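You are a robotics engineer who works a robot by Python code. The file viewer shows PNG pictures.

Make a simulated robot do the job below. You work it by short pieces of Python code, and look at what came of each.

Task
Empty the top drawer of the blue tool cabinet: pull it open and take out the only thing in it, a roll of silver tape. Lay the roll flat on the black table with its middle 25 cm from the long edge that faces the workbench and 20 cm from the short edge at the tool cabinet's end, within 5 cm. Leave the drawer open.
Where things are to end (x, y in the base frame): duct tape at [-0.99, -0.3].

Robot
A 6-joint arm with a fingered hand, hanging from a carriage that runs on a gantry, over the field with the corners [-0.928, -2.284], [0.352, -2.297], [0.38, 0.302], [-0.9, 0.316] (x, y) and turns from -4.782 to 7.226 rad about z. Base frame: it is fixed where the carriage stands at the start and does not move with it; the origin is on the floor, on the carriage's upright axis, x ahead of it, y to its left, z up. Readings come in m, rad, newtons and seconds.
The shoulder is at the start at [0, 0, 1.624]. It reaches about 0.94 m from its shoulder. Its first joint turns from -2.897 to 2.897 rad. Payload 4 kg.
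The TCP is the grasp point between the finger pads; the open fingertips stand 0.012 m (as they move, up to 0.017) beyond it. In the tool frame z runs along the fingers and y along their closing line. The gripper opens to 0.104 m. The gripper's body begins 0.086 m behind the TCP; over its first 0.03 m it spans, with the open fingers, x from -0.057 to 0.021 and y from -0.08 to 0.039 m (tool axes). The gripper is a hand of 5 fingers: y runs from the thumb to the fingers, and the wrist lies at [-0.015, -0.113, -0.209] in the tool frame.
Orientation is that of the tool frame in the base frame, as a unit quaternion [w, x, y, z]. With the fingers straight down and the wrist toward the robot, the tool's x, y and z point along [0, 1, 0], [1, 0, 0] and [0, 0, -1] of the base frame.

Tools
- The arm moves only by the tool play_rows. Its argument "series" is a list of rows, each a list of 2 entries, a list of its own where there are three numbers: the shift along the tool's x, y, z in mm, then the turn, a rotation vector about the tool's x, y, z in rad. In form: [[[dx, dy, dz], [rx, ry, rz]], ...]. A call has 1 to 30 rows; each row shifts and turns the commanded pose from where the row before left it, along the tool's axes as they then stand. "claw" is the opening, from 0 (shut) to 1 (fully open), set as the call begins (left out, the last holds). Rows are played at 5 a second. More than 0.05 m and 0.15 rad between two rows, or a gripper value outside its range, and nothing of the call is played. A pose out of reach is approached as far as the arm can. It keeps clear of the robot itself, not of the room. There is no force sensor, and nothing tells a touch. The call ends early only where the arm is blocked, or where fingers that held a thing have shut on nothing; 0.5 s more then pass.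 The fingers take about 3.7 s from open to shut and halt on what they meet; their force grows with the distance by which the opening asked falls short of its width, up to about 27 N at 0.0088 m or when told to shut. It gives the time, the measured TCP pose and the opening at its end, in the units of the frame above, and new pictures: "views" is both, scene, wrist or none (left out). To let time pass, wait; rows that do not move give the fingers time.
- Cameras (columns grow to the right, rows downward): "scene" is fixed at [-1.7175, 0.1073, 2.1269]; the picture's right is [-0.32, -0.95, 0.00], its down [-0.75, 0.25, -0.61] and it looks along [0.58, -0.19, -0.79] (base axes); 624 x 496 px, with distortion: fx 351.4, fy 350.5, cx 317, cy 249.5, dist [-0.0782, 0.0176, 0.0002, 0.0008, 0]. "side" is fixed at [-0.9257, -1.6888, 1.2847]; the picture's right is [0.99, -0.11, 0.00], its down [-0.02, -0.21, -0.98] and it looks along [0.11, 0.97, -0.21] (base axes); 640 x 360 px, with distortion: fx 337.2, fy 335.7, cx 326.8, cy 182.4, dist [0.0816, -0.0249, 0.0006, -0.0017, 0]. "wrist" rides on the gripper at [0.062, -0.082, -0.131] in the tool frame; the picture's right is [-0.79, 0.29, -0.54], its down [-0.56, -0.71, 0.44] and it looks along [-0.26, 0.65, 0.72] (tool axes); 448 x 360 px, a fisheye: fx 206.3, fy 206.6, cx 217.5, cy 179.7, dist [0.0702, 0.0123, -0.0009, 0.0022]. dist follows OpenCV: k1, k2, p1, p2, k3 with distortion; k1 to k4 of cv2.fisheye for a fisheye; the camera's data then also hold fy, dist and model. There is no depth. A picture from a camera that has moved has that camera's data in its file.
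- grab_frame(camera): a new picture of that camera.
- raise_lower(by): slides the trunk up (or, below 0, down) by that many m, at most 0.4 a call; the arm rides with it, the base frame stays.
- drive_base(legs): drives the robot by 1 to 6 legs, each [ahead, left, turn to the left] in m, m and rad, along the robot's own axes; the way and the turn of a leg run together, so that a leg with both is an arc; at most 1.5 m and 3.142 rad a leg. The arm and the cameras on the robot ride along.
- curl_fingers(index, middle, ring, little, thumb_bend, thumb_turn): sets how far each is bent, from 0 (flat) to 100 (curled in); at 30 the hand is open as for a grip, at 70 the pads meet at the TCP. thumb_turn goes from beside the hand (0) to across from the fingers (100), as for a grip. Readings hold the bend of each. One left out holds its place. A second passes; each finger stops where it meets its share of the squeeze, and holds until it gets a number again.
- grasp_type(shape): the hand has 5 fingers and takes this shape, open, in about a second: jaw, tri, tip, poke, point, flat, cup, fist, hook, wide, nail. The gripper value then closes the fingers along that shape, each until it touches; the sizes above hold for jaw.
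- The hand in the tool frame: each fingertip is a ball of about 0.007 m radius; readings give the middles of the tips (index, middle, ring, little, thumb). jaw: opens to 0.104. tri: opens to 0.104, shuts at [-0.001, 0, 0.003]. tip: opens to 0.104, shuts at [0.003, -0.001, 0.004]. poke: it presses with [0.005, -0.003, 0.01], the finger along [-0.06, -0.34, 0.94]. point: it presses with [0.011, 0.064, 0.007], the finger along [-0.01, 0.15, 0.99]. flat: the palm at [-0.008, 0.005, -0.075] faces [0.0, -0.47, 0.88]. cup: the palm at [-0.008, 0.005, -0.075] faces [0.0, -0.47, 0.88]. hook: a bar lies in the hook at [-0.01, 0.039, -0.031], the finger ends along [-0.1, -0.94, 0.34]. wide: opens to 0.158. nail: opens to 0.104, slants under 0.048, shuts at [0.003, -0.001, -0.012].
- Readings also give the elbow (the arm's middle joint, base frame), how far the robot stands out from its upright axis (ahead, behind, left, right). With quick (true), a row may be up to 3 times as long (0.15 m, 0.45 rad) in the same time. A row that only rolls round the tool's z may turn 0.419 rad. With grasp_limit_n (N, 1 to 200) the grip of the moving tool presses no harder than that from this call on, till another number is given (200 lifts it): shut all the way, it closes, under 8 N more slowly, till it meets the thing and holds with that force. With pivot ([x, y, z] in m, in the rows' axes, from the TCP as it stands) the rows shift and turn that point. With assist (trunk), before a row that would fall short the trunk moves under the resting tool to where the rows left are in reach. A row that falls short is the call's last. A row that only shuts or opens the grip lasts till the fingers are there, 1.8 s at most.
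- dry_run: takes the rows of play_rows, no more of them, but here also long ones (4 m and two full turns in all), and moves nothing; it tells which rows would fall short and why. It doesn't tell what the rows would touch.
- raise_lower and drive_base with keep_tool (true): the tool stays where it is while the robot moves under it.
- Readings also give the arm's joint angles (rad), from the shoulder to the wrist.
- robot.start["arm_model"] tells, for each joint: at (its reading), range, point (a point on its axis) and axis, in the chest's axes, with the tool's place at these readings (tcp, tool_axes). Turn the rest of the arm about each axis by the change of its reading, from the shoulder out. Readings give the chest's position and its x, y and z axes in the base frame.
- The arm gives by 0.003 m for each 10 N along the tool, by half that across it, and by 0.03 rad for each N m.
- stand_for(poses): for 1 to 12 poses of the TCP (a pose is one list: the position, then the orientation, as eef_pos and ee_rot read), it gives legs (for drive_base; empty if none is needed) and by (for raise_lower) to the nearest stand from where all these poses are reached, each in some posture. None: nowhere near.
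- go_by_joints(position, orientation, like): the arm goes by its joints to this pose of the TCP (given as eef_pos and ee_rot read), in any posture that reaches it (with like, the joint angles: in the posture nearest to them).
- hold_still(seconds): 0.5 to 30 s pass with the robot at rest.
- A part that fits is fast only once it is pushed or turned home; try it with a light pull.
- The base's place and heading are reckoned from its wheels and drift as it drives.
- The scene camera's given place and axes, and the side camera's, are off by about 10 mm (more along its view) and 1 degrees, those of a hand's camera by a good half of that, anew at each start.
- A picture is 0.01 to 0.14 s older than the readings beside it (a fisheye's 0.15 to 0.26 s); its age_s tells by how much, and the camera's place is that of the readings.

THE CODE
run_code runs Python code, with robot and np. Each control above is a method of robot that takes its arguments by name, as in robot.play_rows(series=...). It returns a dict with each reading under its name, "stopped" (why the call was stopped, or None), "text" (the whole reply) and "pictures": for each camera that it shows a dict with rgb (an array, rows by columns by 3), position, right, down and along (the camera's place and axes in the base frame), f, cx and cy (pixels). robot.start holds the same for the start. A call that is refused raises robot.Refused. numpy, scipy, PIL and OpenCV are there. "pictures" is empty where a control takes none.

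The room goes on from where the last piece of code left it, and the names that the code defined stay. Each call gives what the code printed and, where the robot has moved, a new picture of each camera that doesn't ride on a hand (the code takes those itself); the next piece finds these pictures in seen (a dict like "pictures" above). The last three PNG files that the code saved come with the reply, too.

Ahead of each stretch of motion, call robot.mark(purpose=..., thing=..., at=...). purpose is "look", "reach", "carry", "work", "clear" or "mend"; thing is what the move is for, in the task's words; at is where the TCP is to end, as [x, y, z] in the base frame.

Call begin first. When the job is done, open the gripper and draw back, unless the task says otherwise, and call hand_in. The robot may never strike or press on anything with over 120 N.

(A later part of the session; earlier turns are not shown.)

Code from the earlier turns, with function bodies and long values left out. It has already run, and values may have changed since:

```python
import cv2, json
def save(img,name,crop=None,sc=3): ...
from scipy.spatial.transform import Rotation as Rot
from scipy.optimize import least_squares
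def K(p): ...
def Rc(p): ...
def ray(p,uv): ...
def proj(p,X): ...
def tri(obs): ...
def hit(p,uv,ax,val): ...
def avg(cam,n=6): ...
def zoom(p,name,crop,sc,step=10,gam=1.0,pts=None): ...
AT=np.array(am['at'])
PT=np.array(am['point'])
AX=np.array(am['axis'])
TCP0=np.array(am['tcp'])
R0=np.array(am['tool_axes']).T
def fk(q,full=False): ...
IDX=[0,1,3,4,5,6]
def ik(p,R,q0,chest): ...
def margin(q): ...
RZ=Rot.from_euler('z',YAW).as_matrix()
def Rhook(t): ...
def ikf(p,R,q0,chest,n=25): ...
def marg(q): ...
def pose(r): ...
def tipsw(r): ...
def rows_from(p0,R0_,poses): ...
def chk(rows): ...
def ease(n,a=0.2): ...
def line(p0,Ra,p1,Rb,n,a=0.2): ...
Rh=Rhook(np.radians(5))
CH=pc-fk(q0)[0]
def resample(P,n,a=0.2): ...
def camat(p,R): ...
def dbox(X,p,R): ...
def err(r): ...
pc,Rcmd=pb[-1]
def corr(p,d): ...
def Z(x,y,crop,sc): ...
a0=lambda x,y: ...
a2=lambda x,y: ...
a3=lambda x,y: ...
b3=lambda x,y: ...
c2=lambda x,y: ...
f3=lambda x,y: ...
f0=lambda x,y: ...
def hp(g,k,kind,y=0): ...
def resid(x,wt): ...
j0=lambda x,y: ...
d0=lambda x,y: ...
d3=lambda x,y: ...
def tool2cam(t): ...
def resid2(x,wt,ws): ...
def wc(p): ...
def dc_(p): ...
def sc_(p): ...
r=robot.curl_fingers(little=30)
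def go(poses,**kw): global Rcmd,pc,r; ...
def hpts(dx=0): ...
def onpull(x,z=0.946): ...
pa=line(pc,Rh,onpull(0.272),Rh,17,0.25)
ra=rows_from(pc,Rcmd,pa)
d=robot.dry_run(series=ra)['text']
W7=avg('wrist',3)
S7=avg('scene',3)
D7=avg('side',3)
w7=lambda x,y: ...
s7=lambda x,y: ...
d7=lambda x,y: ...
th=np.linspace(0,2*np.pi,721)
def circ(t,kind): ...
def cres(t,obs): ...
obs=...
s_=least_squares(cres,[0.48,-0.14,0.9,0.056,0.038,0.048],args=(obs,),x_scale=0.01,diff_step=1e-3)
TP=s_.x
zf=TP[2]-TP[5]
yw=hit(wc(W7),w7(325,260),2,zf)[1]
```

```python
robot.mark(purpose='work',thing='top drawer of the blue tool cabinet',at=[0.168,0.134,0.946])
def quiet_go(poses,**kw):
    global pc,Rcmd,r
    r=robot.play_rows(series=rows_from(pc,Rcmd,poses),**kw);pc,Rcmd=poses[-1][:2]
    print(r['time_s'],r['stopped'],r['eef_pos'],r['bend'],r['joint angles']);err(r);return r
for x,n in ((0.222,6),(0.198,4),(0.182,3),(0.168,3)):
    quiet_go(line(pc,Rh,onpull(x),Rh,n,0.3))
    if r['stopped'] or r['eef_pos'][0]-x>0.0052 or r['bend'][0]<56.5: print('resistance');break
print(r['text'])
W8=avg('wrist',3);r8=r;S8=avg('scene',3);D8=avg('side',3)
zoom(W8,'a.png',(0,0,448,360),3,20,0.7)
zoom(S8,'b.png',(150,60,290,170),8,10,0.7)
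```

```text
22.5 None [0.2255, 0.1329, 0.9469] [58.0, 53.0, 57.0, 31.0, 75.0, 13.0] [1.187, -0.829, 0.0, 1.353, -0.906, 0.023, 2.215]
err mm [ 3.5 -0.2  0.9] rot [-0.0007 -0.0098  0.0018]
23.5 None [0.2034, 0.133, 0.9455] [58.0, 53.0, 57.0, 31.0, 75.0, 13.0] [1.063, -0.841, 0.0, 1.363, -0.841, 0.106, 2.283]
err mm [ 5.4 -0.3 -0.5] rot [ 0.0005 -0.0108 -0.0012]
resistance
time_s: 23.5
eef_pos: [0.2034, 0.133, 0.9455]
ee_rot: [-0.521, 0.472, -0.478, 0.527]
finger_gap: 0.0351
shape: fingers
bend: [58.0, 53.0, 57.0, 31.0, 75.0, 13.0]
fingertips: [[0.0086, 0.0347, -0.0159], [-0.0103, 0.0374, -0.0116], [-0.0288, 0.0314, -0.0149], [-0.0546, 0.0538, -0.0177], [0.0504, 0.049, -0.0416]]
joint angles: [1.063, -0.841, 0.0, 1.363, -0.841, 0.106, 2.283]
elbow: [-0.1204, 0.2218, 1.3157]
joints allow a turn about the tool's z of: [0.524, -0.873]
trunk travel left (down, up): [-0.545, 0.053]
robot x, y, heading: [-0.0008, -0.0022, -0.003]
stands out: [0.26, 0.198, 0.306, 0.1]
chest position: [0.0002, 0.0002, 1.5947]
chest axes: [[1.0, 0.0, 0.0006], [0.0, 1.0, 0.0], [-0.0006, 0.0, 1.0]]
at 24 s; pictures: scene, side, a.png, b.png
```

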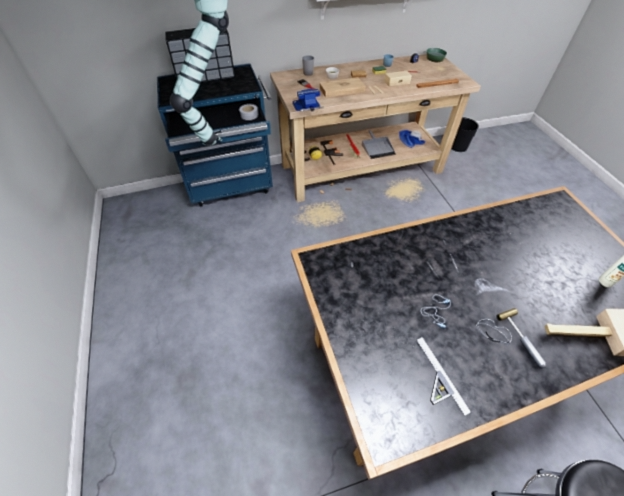

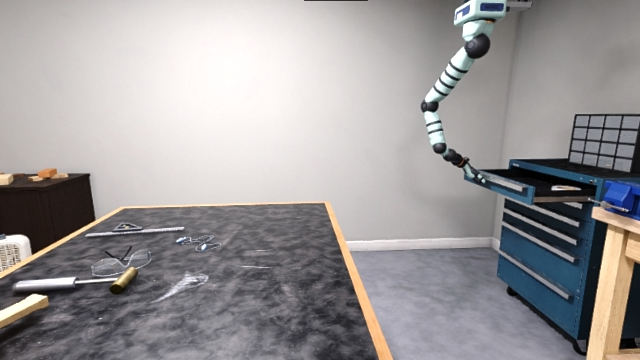

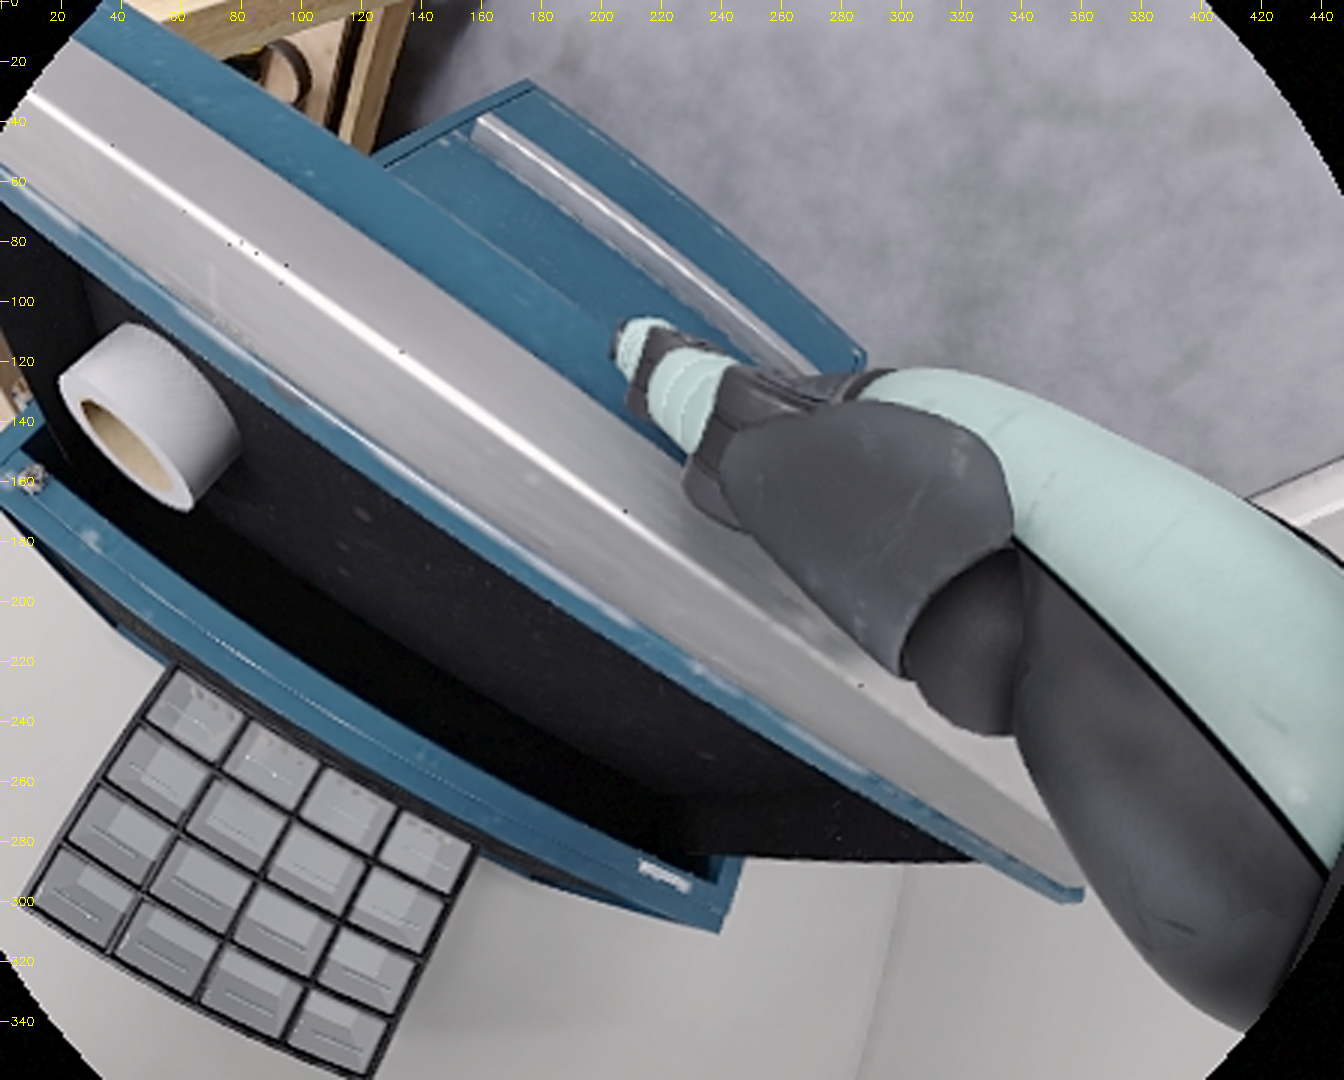

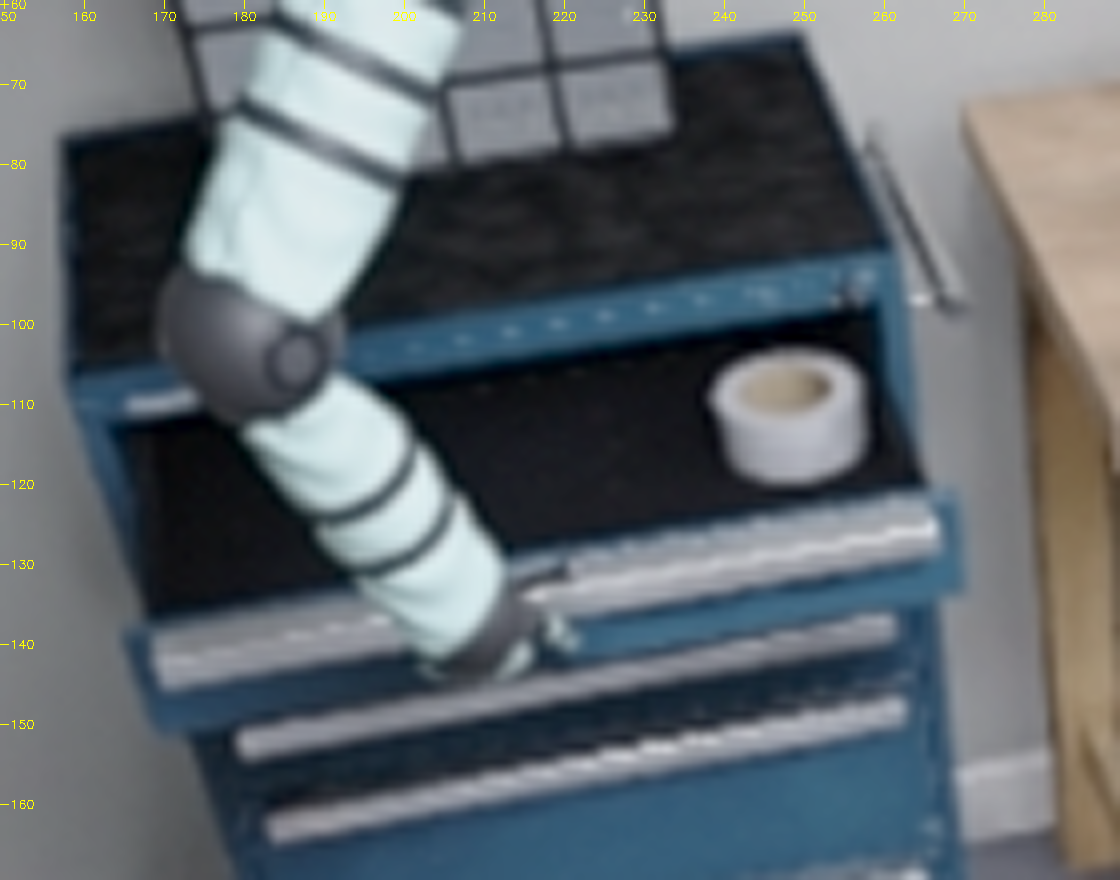

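```python
for x,n in ((0.186,3),(0.174,3),(0.163,3)):
    quiet_go(line(pc,Rh,onpull(x),Rh,n,0.3));print(r['chest axes'][0],r['fingertips'][:3])
    if r['stopped'] or r['eef_pos'][0]-x>0.0075 or r['bend'][0]<56.5 or r['chest axes'][0][2]>0.00085: print('resistance');break
W8=avg('wrist',3);r8=r;S8=avg('scene',3);D8=avg('side',3)
zoom(W8,'a.png',(0,0,448,360),3,20,0.7)
zoom(S8,'b.png',(150,60,290,170),8,10,0.7)
```

```text
24.5 None [0.1893, 0.1327, 0.9443] [58.0, 53.0, 57.0, 31.0, 75.0, 13.0] [0.991, -0.852, 0.0, 1.367, -0.799, 0.155, 2.323]
err mm [ 3.3 -0.8 -1.7] rot [ 0.0013 -0.0078  0.0018]
[1.0, 0.0, 0.0005] [[0.0086, 0.0347, -0.0159], [-0.0103, 0.0374, -0.0116], [-0.0291, 0.0318, -0.0162]]
25.4 None [0.1778, 0.132, 0.9466] [58.0, 53.0, 57.0, 31.0, 75.0, 13.0] [0.939, -0.86, 0.0, 1.368, -0.77, 0.192, 2.349]
err mm [ 3.8 -1.6  0.6] rot [ 0.0013 -0.0078  0.0018]
[1.0, 0.0, 0.0006] [[0.0086, 0.0347, -0.0159], [-0.0103, 0.0374, -0.0116], [-0.0291, 0.0318, -0.0162]]
26.3 None [0.1663, 0.1334, 0.9459] [58.0, 53.0, 57.0, 31.0, 75.0, 13.0] [0.89, -0.869, 0.0, 1.368, -0.74, 0.229, 2.375]
err mm [ 3.3 -0.3 -0.1] rot [ 0.0024 -0.0108  0.0009]
[1.0, 0.0, 0.0006] [[0.0086, 0.0347, -0.0159], [-0.0103, 0.0374, -0.0116], [-0.0297, 0.0312, -0.0151]]
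at 26 s; pictures: scene, side, a.png, b.png
```

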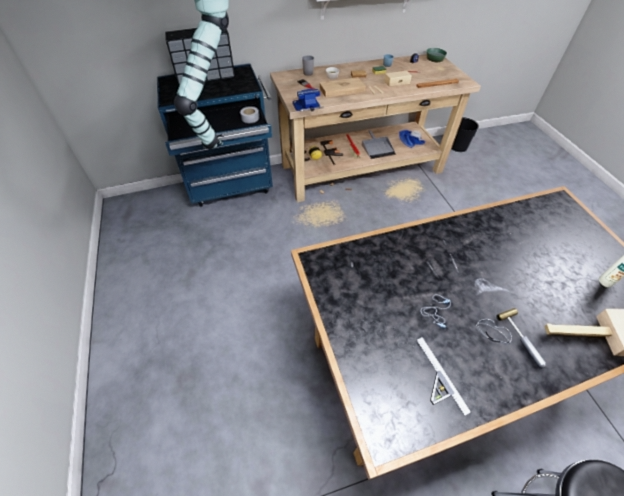

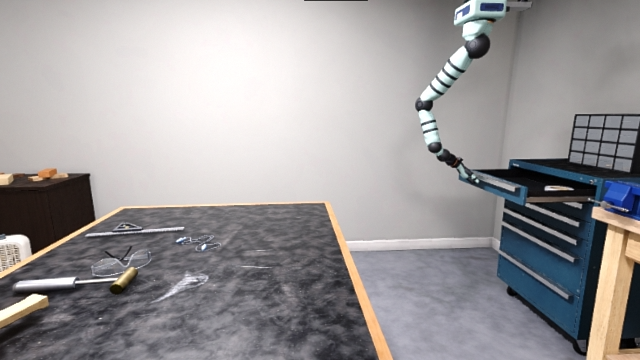

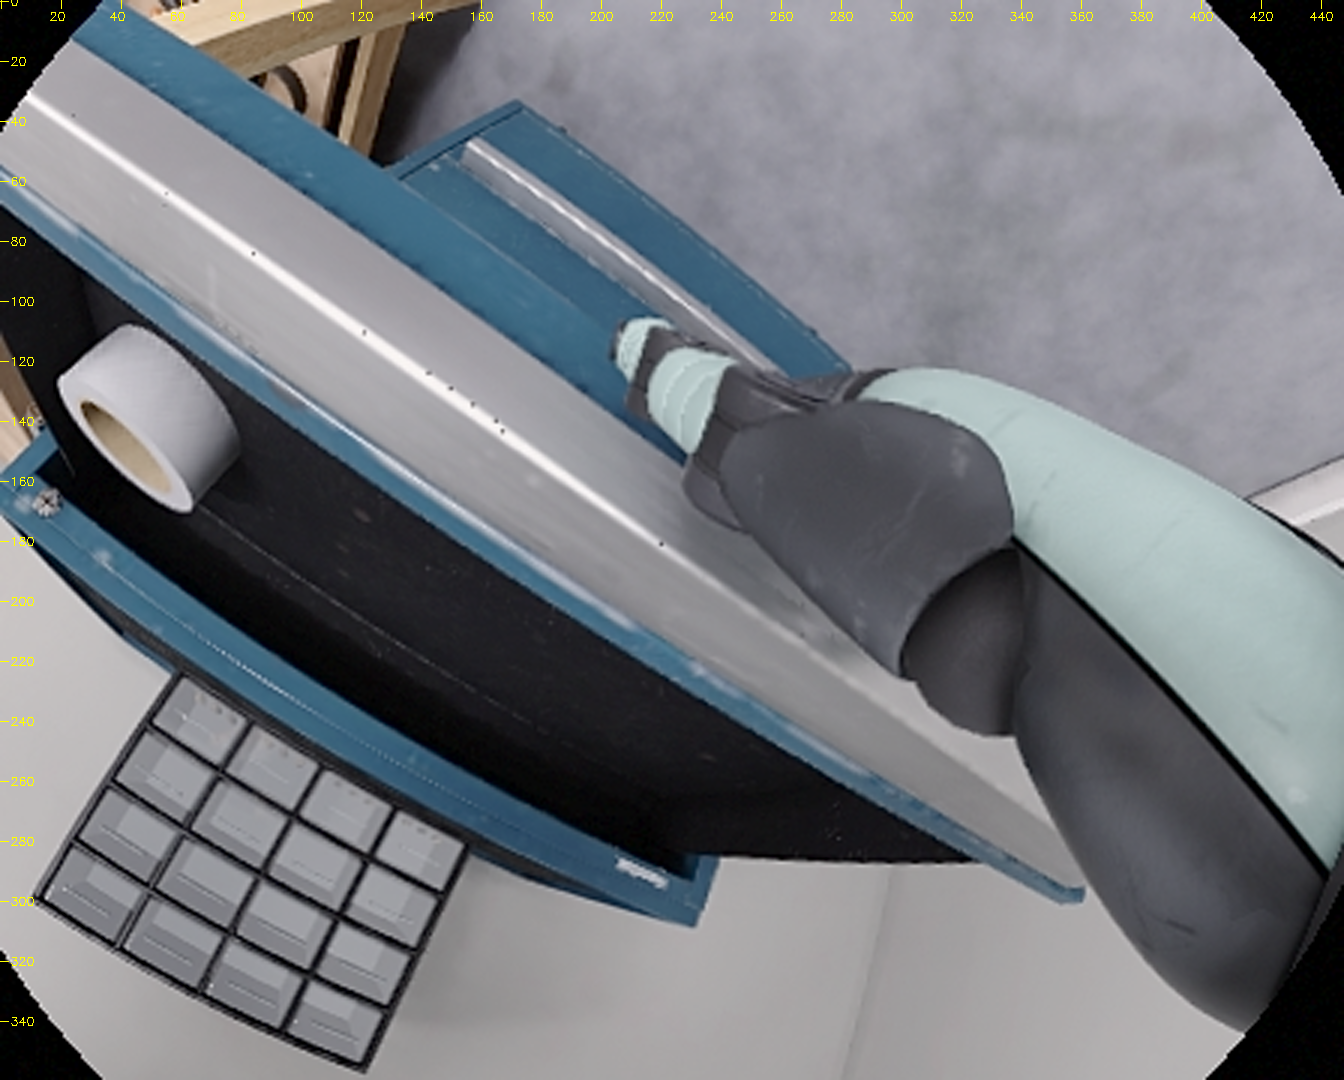

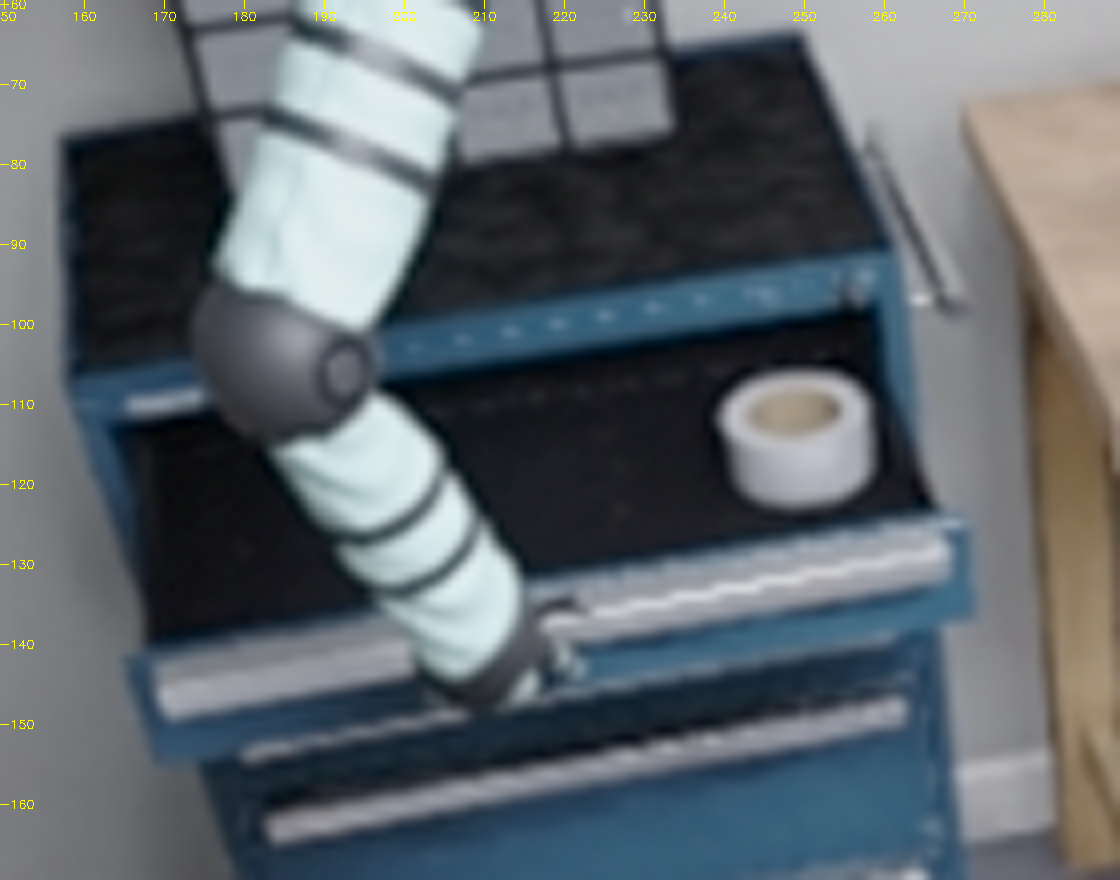

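```python
robot.mark(purpose='clear',thing='top drawer of the blue tool cabinet',at=[0.105,0.134,0.925])
way=[(0.167,0.945),(0.168,0.938),(0.168,0.928),(0.166,0.919),(0.158,0.915),(0.144,0.914),(0.127,0.915),(0.113,0.919),(0.105,0.925)]
pa=[(onpull(x,z),Rh) for x,z in way]
d=robot.dry_run(series=rows_from(pc,Rcmd,pa))['text'];print(d);assert d.startswith('every row')
go(pa)
W9=avg('wrist',3);r9=r
zoom(W9,'a.png',(0,0,448,360),3,20,0.7,pts=proj(wc(W9),np.r_[hpts(-0.348)[:36],circ(TP+[-0.1075,0.001,0,0,0,0],'o')[::30],circ(TP+[-0.1075,0.001,0,0,0,0],'b')[::30]]))
```

```text
every row is in reach
fingertips at the last pose, as now bent (base frame): [[0.093, 0.125, 0.889], [0.098, 0.144, 0.887], [0.094, 0.163, 0.893], [0.093, 0.189, 0.869], [0.068, 0.084, 0.872]]
time_s: 28.5
eef_pos: [0.1068, 0.1344, 0.9238]
ee_rot: [-0.519, 0.475, -0.481, 0.524]
finger_gap: 0.0351
shape: fingers
bend: [59.0, 53.0, 58.0, 31.0, 75.0, 13.0]
fingertips: [[0.0093, 0.0329, -0.0162], [-0.0103, 0.0374, -0.0116], [-0.0285, 0.0309, -0.0162], [-0.0546, 0.0538, -0.0177], [0.0504, 0.049, -0.0416]]
joint angles: [0.691, -0.859, 0.0, 1.232, -0.63, 0.433, 2.44]
elbow: [-0.2005, 0.1662, 1.319]
joints allow a turn about the tool's z of: [0.349, -0.698]
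trunk travel left (down, up): [-0.545, 0.053]
robot x, y, heading: [-0.0008, -0.0022, -0.003]
stands out: [0.26, 0.281, 0.244, 0.1]
chest position: [-0.0003, 0.0003, 1.5947]
chest axes: [[1.0, 0.0, -0.0001], [0.0, 1.0, 0.0001], [0.0001, -0.0001, 1.0]]
err mm [ 1.8  0.1 -1.2] rot [ 0.0015  0.0003 -0.0001]
at 28 s; pictures: scene, side, a.png
```

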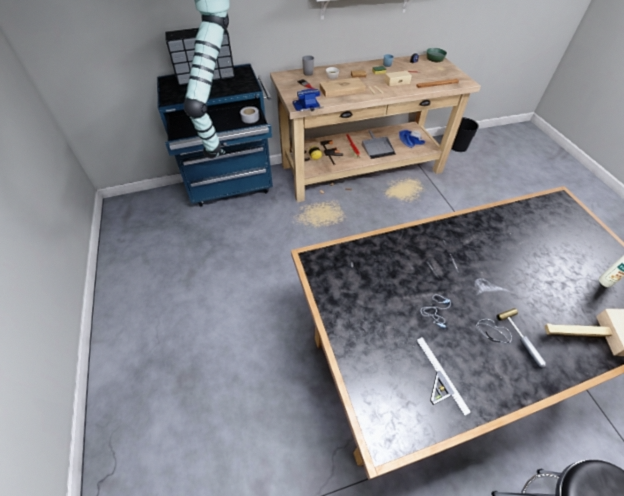

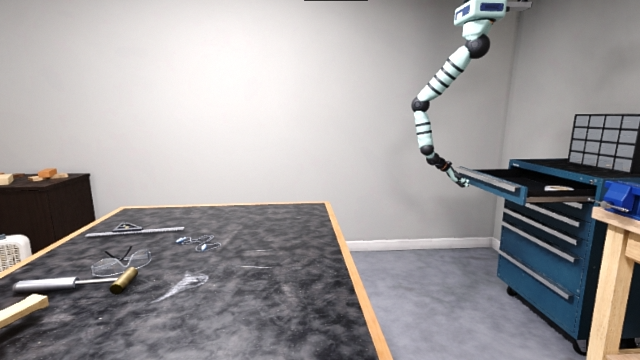

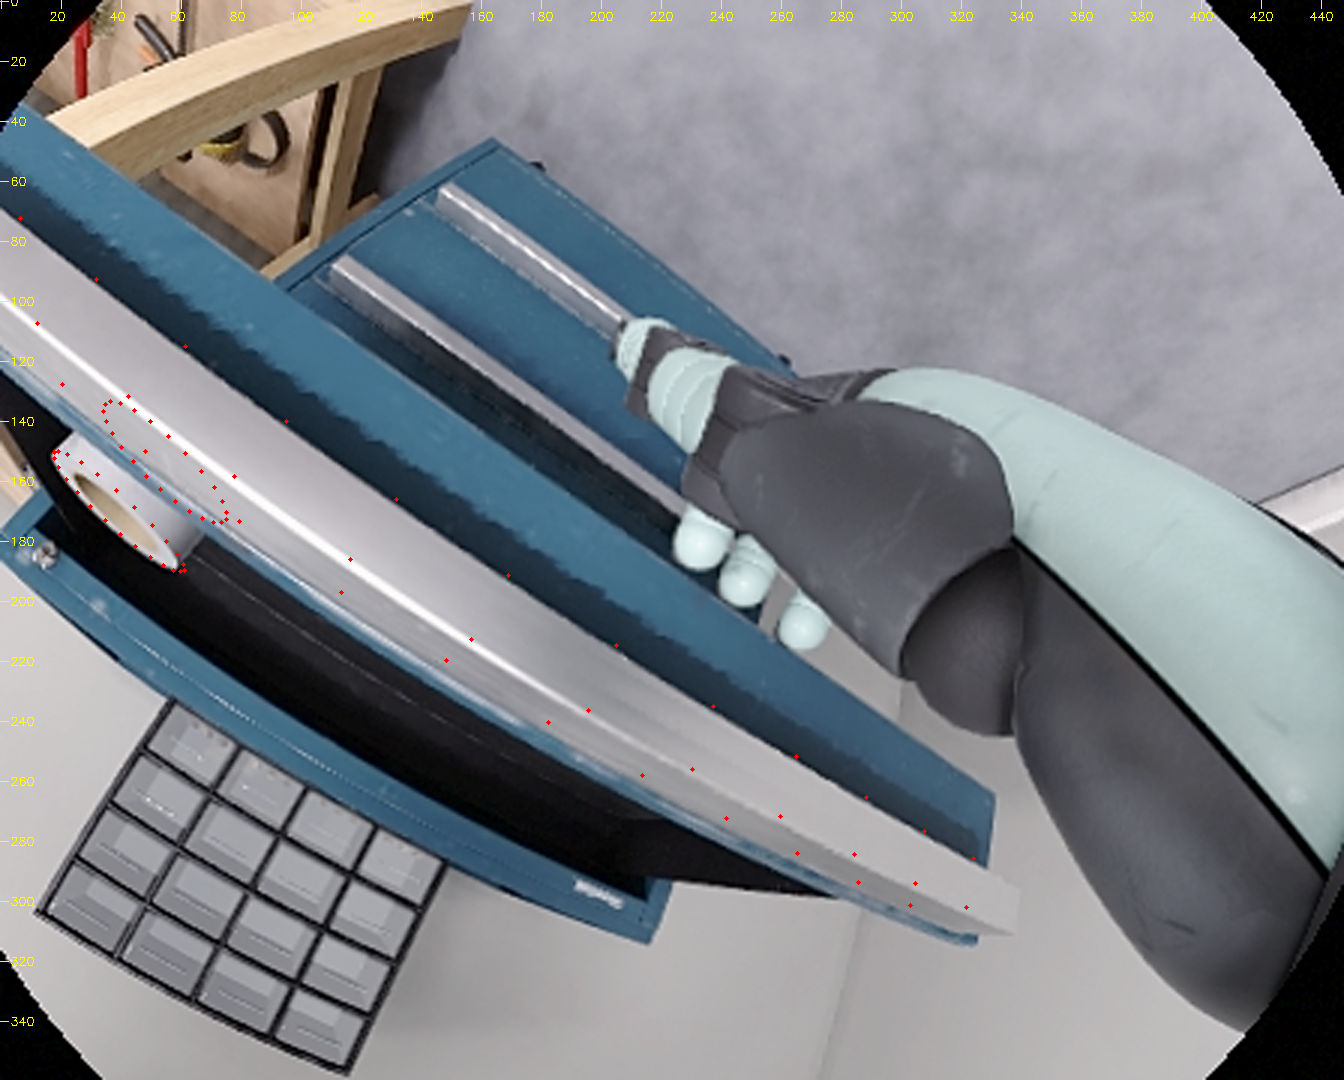

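```python
from scipy.interpolate import CubicSpline,PchipInterpolator
TP2=TP+[-0.1075,0.001,0,0,0,0]
Rd=RZ@np.array([[0,1,0],[1,0,0],[0,0,-1.]]).T
q0=np.array(r['joint angles'])
ABV=np.array([0.41,-0.131,0.975])
qa,e=ikf(ABV,Rd,[0.6,0,0,1.2,-0.4,-0.5,0.4],CH);print(qa,e,ikf(np.array([0.417,-0.131,0.875]),Rd,qa,CH))
B=np.array([pc,[0.085,0.11,1.12],[0.36,-0.135,1.08],ABV])
def bez(B,s): return (1-s)**3*B[0]+3*s*(1-s)**2*B[1]+3*s*s*(1-s)*B[2]+s**3*B[3]
import itertools
HB=np.array([[x,y,z] for x in np.linspace(-0.066,0.057,4) for y in np.linspace(-0.093,0.097,6) for z in np.linspace(-0.129,0.015,5)]+[[0.08,-0.1,-0.13]])
boxes=[((0.137,-0.24,0.835),(0.53,0.40,0.932)),((0.515,-0.26,0.1),(1,0.42,0.97))]
def clear(p,R,q):
    X=HB@R.T+p;A=fk(q,True)[2][3:]+CH
    d=lambda X:min(np.linalg.norm(X-np.clip(X,a,b),axis=1).min() for a,b in boxes)
    return d(X),d(A)-0.06
qs,e=ikf(pc,Rcmd,q0,CH)
P=[];q=q0
for i,s in enumerate(np.linspace(0,1,101)):
    u=np.clip(s/0.92,0,1);u=0.5*u+0.5*(3*u*u-2*u**3)
    R=Rot.from_matrix(fk(qs+(qa-qs)*u)[1]).as_matrix();p=bez(B,s)
    q,e=ikf(p,R,q,CH);P.append((p,R,q))
    if i%5==0: print(round(s,2),p,q[IDX].round(2),np.round(clear(p,R,q),3))
```

```text
[ 0.5871 -0.0581  0.      1.642  -0.5859 -0.9359  0.0121] 7.98351276351416e-06 (array([ 0.5335,  0.0187,  0.    ,  1.2322, -0.3828, -0.6362, -0.1964]), np.float64(2.224305671336471e-05))
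0.0 [0.105  0.1343 0.925 ] [ 0.68 -0.86  1.23 -0.62  0.44  2.44] [0.01  0.137]
0.05 [0.1041 0.1291 0.9525] [ 0.64 -0.94  1.4  -0.58  0.37  2.44] [0.006 0.148]
0.1 [0.1073 0.1209 0.9766] [ 0.58 -0.99  1.55 -0.53  0.3   2.4 ] [0.    0.155]
0.15 [0.1142 0.1101 0.9975] [ 0.51 -1.02  1.68 -0.48  0.23  2.35] [0.   0.16]
0.2 [0.1242 0.097  1.0152] [ 0.42 -1.04  1.79 -0.42  0.15  2.29] [0.    0.163]
0.25 [0.1372 0.082  1.0298] [ 0.29 -1.03  1.89 -0.33  0.06  2.23] [0.    0.164]
0.3 [0.1526 0.0655 1.0416] [ 0.11 -1.02  1.98 -0.2  -0.03  2.17] [0.    0.164]
0.35 [0.1701 0.0478 1.0507] [-0.17 -1.    2.06  0.01 -0.13  2.12] [0.003 0.164]
0.4 [0.1893 0.0293 1.0571] [-0.58 -0.99  2.11  0.33 -0.25  2.09] [0.015 0.165]
0.45 [0.2098 0.0102 1.061 ] [-1.06 -1.01  2.14  0.69 -0.39  2.07] [0.027 0.168]
0.5 [ 0.2312 -0.009   1.0625] [-1.47 -1.06  2.15  0.97 -0.52  2.03] [0.039 0.174]
0.55 [ 0.2532 -0.0279  1.0618] [-1.76 -1.14  2.14  1.1  -0.62  2.01] [0.05  0.181]
0.6 [ 0.2753 -0.0463  1.0589] [-1.95 -1.23  2.12  1.13 -0.71  2.  ] [0.06  0.187]
0.65 [ 0.2971 -0.0638  1.0541] [-2.1  -1.31  2.09  1.08 -0.77  2.03] [0.067 0.191]
0.7 [ 0.3183 -0.0801  1.0474] [-2.22 -1.38  2.04  0.98 -0.82  2.08] [0.071 0.192]
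0.75 [ 0.3384 -0.0947  1.0389] [-2.32 -1.43  1.99  0.86 -0.84  2.14] [0.073 0.189]
0.8 [ 0.3572 -0.1073  1.0288] [-2.41 -1.47  1.93  0.73 -0.84  2.2 ] [0.069 0.184]
0.85 [ 0.3741 -0.1176  1.0173] [-2.48 -1.48  1.87  0.62 -0.83  2.25] [0.055 0.176]
0.9 [ 0.3888 -0.1252  1.0044] [-2.54 -1.48  1.8   0.52 -0.81  2.28] [0.035 0.165]
0.95 [ 0.4009 -0.1298  0.9902] [-2.57 -1.45  1.73  0.47 -0.78  2.33] [0.017 0.152]
1.0 [ 0.41  -0.131  0.975] [-2.58 -1.42  1.65  0.45 -0.76  2.37] [0.007 0.136]
at 28 s; pictures: none, as the robot has not moved
```

```python
from scipy.optimize import minimize
def fkf(q):
    Rr=np.eye(3);t=np.zeros(3)
    for i in IDX:
        Ri=cv2.Rodrigues(AX[i]*(q[i]-AT[i]))[0];t=Rr@(PT[i]-Ri@PT[i])+t;Rr=Rr@Ri
    return Rr@TCP0+t+CH,Rr@R0
def sdf(X):
    out=[]
    for a,b in boxes:
        a=np.array(a);b=np.array(b);d=np.abs(X-(a+b)/2)-(b-a)/2
        out.append((np.linalg.norm(np.maximum(d,0),axis=1)+np.minimum(d.max(1),0)).min())
    return min(out)
ABV=np.array([0.405,-0.131,0.965])
qa,e=ikf(ABV,Rd,[0.6,0,0,1.2,-0.4,-0.5,0.4],CH)
SS=np.linspace(0,1,31)
def ctrl(x):
    Q=np.array([qs,qs,qa,qa]);Q[1,IDX]=x[:6];Q[2,IDX]=x[6:];return Q
x0=np.r_[(qs+(qa-qs)/3)[IDX],(qs+2*(qa-qs)/3)[IDX]]
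def f(x):
    Q=ctrl(x);e=[];ps=[]
    for s in SS:
        q=bez(Q,s);p,R=fkf(q);ps.append(p)
        need=min(0.04,0.01+s*0.3,0.012+(1-s)*0.3)
        e.append(30*max(0,need-sdf(HB@R.T+p)));e.append(5*max(0,0.1-margin(q)))
    return np.r_[e,6*np.diff(ps,axis=0).ravel(),0.08*(x-x0)]
so=least_squares(f,x0,max_nfev=60);Q=ctrl(so.x)
P=[]
for i,s in enumerate(np.linspace(0,1,101)):
    q=bez(Q,s);p,R=fkf(q);R=Rot.from_matrix(R).as_matrix();P.append((p,R,q))
    if i%5==0: print(round(s,2),p,q[IDX].round(2),np.round(clear(p,R,q),3),np.hypot(*fk(q,True)[2][4,:2]).round(3))
P[0]=(pc,Rcmd,qs);P[-1]=(ABV,Rd,qa)
pa=resample(P,30,0.15);ra=rows_from(pc,Rcmd,pa);print(chk(ra));print(robot.dry_run(series=ra)['text'])
def jac(q):
    Rr=np.eye(3);t=np.zeros(3);P=[];Aa=[]
    for i in IDX:
        P.append(Rr@PT[i]+t);Aa.append(Rr@AX[i]);Ri=cv2.Rodrigues(AX[i]*(q[i]-AT[i]))[0];t=Rr@(PT[i]-Ri@PT[i])+t;Rr=Rr@Ri
    P=np.array(P);Aa=np.array(Aa);return np.c_[np.cross(Aa,Rr@TCP0+t-P),0.3*Aa].T
print([round(np.linalg.det(jac(q))*1e4,1) for p,R,q in P[::5]])
```

```text
0.0 [0.105  0.1343 0.925 ] [ 0.68 -0.86  1.23 -0.62  0.44  2.44] [0.01  0.137] 0.206
0.05 [0.0739 0.1322 0.9552] [ 0.58 -0.92  1.26 -0.6   0.59  2.5 ] [0.031 0.176] 0.23
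0.1 [0.0551 0.1247 0.9837] [ 0.5  -0.97  1.31 -0.58  0.69  2.55] [0.044 0.202] 0.243
0.15 [0.0488 0.1161 1.0095] [ 0.44 -1.01  1.37 -0.56  0.74  2.59] [0.045 0.215] 0.246
0.2 [0.0536 0.1082 1.032 ] [ 0.41 -1.04  1.44 -0.55  0.75  2.62] [0.039 0.217] 0.242
0.25 [0.0678 0.1016 1.0516] [ 0.39 -1.05  1.53 -0.53  0.73  2.63] [0.04  0.211] 0.229
0.3 [0.0895 0.0956 1.0686] [ 0.39 -1.06  1.61 -0.52  0.67  2.63] [0.048 0.2  ] 0.212
0.35 [0.1166 0.0893 1.0833] [ 0.41 -1.05  1.7  -0.51  0.59  2.62] [0.048 0.185] 0.189
0.4 [0.1471 0.0816 1.0959] [ 0.43 -1.04  1.79 -0.5   0.49  2.58] [0.043 0.172] 0.164
0.45 [0.179  0.0716 1.1064] [ 0.46 -1.01  1.88 -0.5   0.36  2.53] [0.039 0.162] 0.136
0.5 [0.2103 0.0589 1.1142] [ 0.5  -0.98  1.95 -0.5   0.22  2.45] [0.039 0.157] 0.107
0.55 [0.2395 0.0433 1.1187] [ 0.55 -0.93  2.02 -0.5   0.08  2.35] [0.045 0.157] 0.078
0.6 [0.2655 0.0252 1.1191] [ 0.59 -0.87  2.07 -0.5  -0.07  2.22] [0.057 0.161] 0.048
0.65 [0.2877 0.0051 1.1146] [ 0.63 -0.81  2.11 -0.5  -0.23  2.06] [0.068 0.166] 0.018
0.7 [ 0.3061 -0.0161  1.1048] [ 0.66 -0.73  2.13 -0.51 -0.37  1.87] [0.062 0.172] 0.013
0.75 [ 0.321  -0.038   1.0894] [ 0.68 -0.64  2.12 -0.51 -0.51  1.65] [0.056 0.174] 0.046
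0.8 [ 0.3336 -0.0599  1.0691] [ 0.7  -0.55  2.09 -0.52 -0.64  1.39] [0.051 0.172] 0.081
0.85 [ 0.3453 -0.0814  1.0447] [ 0.7  -0.44  2.02 -0.53 -0.74  1.1 ] [0.045 0.166] 0.119
0.9 [ 0.3588 -0.1018  1.0181] [ 0.68 -0.33  1.93 -0.54 -0.83  0.77] [0.039 0.156] 0.162
0.95 [ 0.3773 -0.1195  0.9909] [ 0.65 -0.2   1.79 -0.55 -0.88  0.4 ] [0.027 0.143] 0.208
1.0 [ 0.405 -0.131  0.965] [ 0.59 -0.07  1.62 -0.57 -0.91 -0.02] [0.012 0.126] 0.257
(np.float64(47.90127727942126), np.float64(0.14380466577966097))
every row is in reach
fingertips at the last pose, as now bent (base frame): [[0.438, -0.123, 0.981], [0.442, -0.142, 0.976], [0.436, -0.161, 0.981], [0.459, -0.187, 0.983], [0.455, -0.082, 1.007]]
[np.float64(5.5), np.float64(6.0), np.float64(6.2), np.float64(6.3), np.float64(6.4), np.float64(6.4), np.float64(6.3), np.float64(6.0), np.float64(5.4), np.float64(4.6), np.float64(3.6), np.float64(2.5), np.float64(1.4), np.float64(0.4), np.float64(-0.5), np.float64(-1.3), np.float64(-2.0), np.float64(-2.7), np.float64(-3.4), np.float64(-4.2), np.float64(-5.0)]
at 28 s; pictures: scene, side
```

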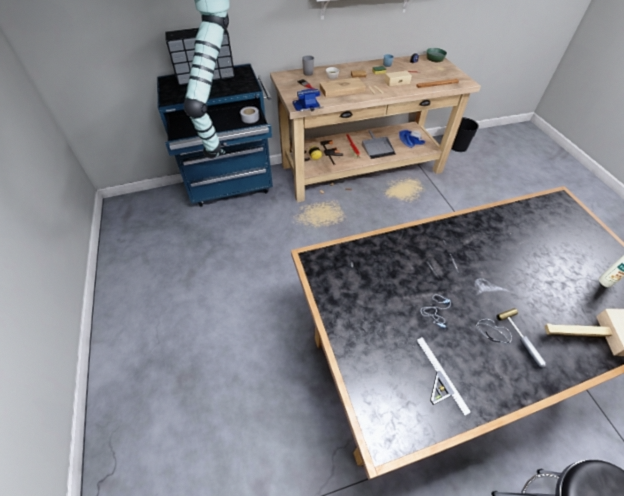

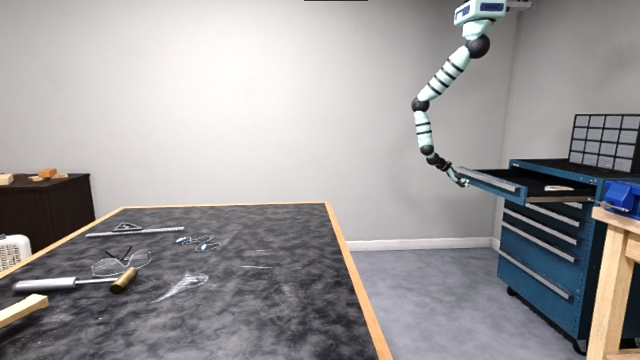

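```python
prof=[(0.097,-0.005),(0.097,-0.035),(0.075,0.012),(0.075,-0.06),(0.045,-0.09),(0.01,-0.11),(-0.025,-0.135),(-0.045,-0.17),(0.04,0.015),(0,0.015)]
HB=np.array([[x,y,z] for x in (-0.066,-0.02,0.026) for y,z in prof]+[[0,-0.093,0],[0,-0.06,0.015],[0.03,-0.03,0.015],[0.057,0.02,-0.01],[0.06,0.05,-0.04],[0.08,-0.1,-0.13],[0.08,-0.07,-0.11],[-0.06,-0.04,-0.09]])
def f(x):
    Q=ctrl(x);e=[];ps=[]
    for s in SS:
        q=bez(Q,s);p,R=fkf(q);ps.append(p)
        need=min(0.045,0.018+s*0.3,0.012+(1-s)*0.3)
        e.append(30*max(0,need-sdf(HB@R.T+p)));e.append(5*max(0,0.12-margin(q)))
    return np.r_[e,6*np.diff(ps,axis=0).ravel(),0.08*(x-x0)]
so=least_squares(f,so.x,max_nfev=60);Q=ctrl(so.x)
P=[]
for i,s in enumerate(np.linspace(0,1,101)):
    q=bez(Q,s);p,R=fkf(q);R=Rot.from_matrix(R).as_matrix();P.append((p,R,q))
    if i%5==0: print(round(s,2),p,q[IDX].round(2),np.round(clear(p,R,q),3),np.hypot(*fk(q,True)[2][4,:2]).round(3))
P[0]=(pc,Rcmd,qs);P[-1]=(ABV,Rd,qa)
pa=resample(P,30,0.15);ra=rows_from(pc,Rcmd,pa);print(chk(ra));print(robot.dry_run(series=ra)['text'])
q=q0
for p,R in pa:
    q,e=ikf(p,R,q,CH);print(q[0].round(2),round(np.linalg.det(jac(q))*1e4,1),end=' | ')
```

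```text
0.0 [0.105  0.1343 0.925 ] [ 0.68 -0.86  1.23 -0.62  0.44  2.44] [0.013 0.137] 0.206
0.05 [0.0779 0.1251 0.9578] [ 0.54 -0.91  1.28 -0.59  0.59  2.56] [0.033 0.173] 0.222
0.1 [0.0613 0.1119 0.9884] [ 0.42 -0.96  1.34 -0.55  0.69  2.63] [0.044 0.197] 0.23
0.15 [0.0552 0.0987 1.0164] [ 0.33 -0.99  1.4  -0.51  0.76  2.64] [0.048 0.21 ] 0.231
0.2 [0.0584 0.0874 1.0414] [ 0.26 -1.02  1.47 -0.45  0.79  2.62] [0.048 0.214] 0.225
0.25 [0.0695 0.0788 1.063 ] [ 0.21 -1.03  1.55 -0.4   0.79  2.55] [0.047 0.21 ] 0.214
0.3 [0.0868 0.0721 1.0806] [ 0.18 -1.04  1.63 -0.35  0.77  2.45] [0.044 0.2  ] 0.199
0.35 [0.1093 0.0662 1.0942] [ 0.16 -1.03  1.7  -0.29  0.71  2.31] [0.044 0.188] 0.18
0.4 [0.1356 0.0595 1.1034] [ 0.16 -1.02  1.78 -0.24  0.64  2.16] [0.052 0.175] 0.158
0.45 [0.1643 0.0507 1.1082] [ 0.18 -0.99  1.84 -0.2   0.54  1.98] [0.065 0.164] 0.135
0.5 [0.194  0.0388 1.1087] [ 0.2  -0.96  1.91 -0.16  0.43  1.78] [0.08  0.155] 0.109
0.55 [0.2232 0.0235 1.1051] [ 0.23 -0.92  1.96 -0.13  0.3   1.58] [0.091 0.149] 0.082
0.6 [0.2506 0.0054 1.0975] [ 0.27 -0.86  2.   -0.11  0.16  1.37] [0.096 0.147] 0.054
0.65 [ 0.2753 -0.0144  1.0865] [ 0.32 -0.8   2.02 -0.11  0.02  1.15] [0.089 0.148] 0.025
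0.7 [ 0.2973 -0.0348  1.0723] [ 0.36 -0.72  2.03 -0.11 -0.13  0.94] [0.081 0.15 ] 0.007
0.75 [ 0.3171 -0.0546  1.0558] [ 0.41 -0.64  2.02 -0.14 -0.27  0.74] [0.072 0.151] 0.04
0.8 [ 0.3353 -0.0732  1.0374] [ 0.46 -0.55  1.99 -0.18 -0.42  0.54] [0.062 0.149] 0.076
0.85 [ 0.3528 -0.0905  1.0182] [ 0.5  -0.44  1.94 -0.24 -0.56  0.37] [0.052 0.145] 0.115
0.9 [ 0.3702 -0.1063  0.9989] [ 0.54 -0.33  1.86 -0.33 -0.69  0.21] [0.041 0.14 ] 0.159
0.95 [ 0.3877 -0.1202  0.9807] [ 0.57 -0.2   1.76 -0.43 -0.81  0.08] [0.028 0.133] 0.206
1.0 [ 0.405 -0.131  0.965] [ 0.59 -0.07  1.62 -0.57 -0.91 -0.02] [0.013 0.126] 0.257
(np.float64(42.70817156001881), np.float64(0.14216262307653163))
every row is in reach
fingertips at the last pose, as now bent (base frame): [[0.439, -0.123, 0.981], [0.442, -0.142, 0.976], [0.436, -0.161, 0.981], [0.459, -0.187, 0.982], [0.455, -0.082, 1.007]]
0.64 5.7 | 0.57 5.8 | 0.46 6.0 | 0.33 6.1 | 0.25 6.1 | 0.2 6.1 | 0.18 6.0 | 0.17 5.8 | 0.16 5.5 | 0.17 5.2 | 0.17 4.8 | 0.18 4.4 | 0.2 3.9 | 0.22 3.3 | 0.24 2.7 | 0.27 2.1 | 0.29 1.4 | 0.32 0.7 | 0.26 -0.1 | 0.39 -0.8 | 0.42 -1.5 | 0.45 -2.2 | 0.48 -2.8 | 0.51 -3.4 | 0.53 -3.9 | 0.55 -4.4 | 0.57 -4.7 | 0.58 -4.9 | 0.59 -5.0 | 0.59 -5.0 |
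at 28 s; pictures: scene, side
```

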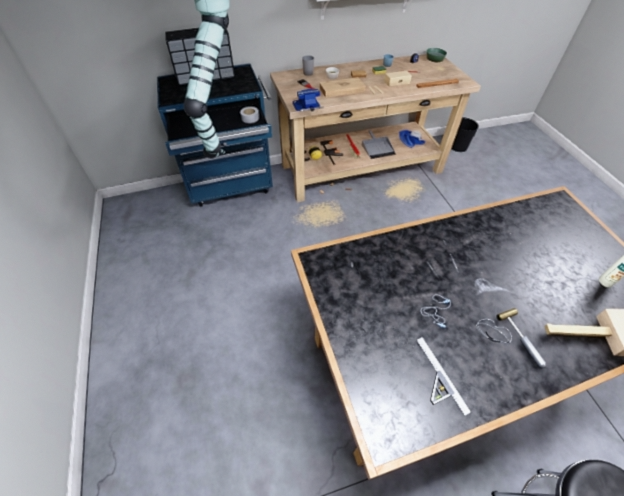

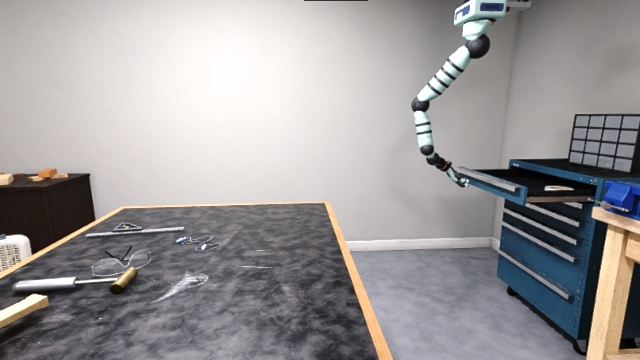

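```python
robot.mark(purpose='reach',thing='roll of silver tape',at=[0.417,-0.131,0.88])
r=robot.grasp_type(shape='wide');print(r['fingertips'],r['finger_gap']);err(r)
go(pa,claw=0.9)
W10=avg('wrist',3);r10=r;S10=avg('scene',3);D10=avg('side',3)
def tpts(t,st=30): return np.r_[circ(t,'o')[::st],circ(t,'i')[::st],circ(t,'b')[::st]]
zoom(W10,'a.png',(0,0,448,360),3,20,0.7,pts=proj(wc(W10),np.r_[tpts(TP2),tipsw(r)]))
zoom(D10,'b.png',(500,110,620,215),9,10,0.8)
```

```text
[[0.0145, 0.0842, -0.0171], [-0.0091, 0.0827, -0.0144], [-0.0329, 0.0799, -0.0161], [-0.0592, 0.0738, -0.0353], [0.0054, -0.081, -0.0115]] 0.1513
err mm [ 3.   0.8 -1.7] rot [ 0.0005 -0.0028 -0.0012]
time_s: 37.0
eef_pos: [0.405, -0.1308, 0.9639]
ee_rot: [0.0, 0.71, 0.704, -0.002]
finger_gap: 0.1403
shape: wide
bend: [18.0, 19.0, 17.0, 7.0, 0.0, 96.0]
fingertips: [[0.0129, 0.0766, -0.0095], [-0.0096, 0.0779, -0.0087], [-0.0337, 0.0779, -0.0134], [-0.0582, 0.0716, -0.0329], [-0.0003, -0.0786, -0.0095]]
joint angles: [0.59, -0.066, 0.0, 1.62, -0.565, -0.911, -0.019]
elbow: [0.0107, -0.0071, 1.2181]
joints allow a turn about the tool's z of: [1.396, -0.873]
trunk travel left (down, up): [-0.545, 0.053]
robot x, y, heading: [-0.0008, -0.0022, -0.003]
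stands out: [0.498, 0.098, 0.098, 0.198]
chest position: [-0.0003, 0.0003, 1.5952]
chest axes: [[1.0, 0.0, -0.0001], [0.0, 1.0, 0.0001], [0.0001, -0.0001, 1.0]]
err mm [ 0.   0.2 -1.1] rot [-0.0028  0.0028  0.0023]
at 37 s; pictures: scene, side, a.png, b.png
```

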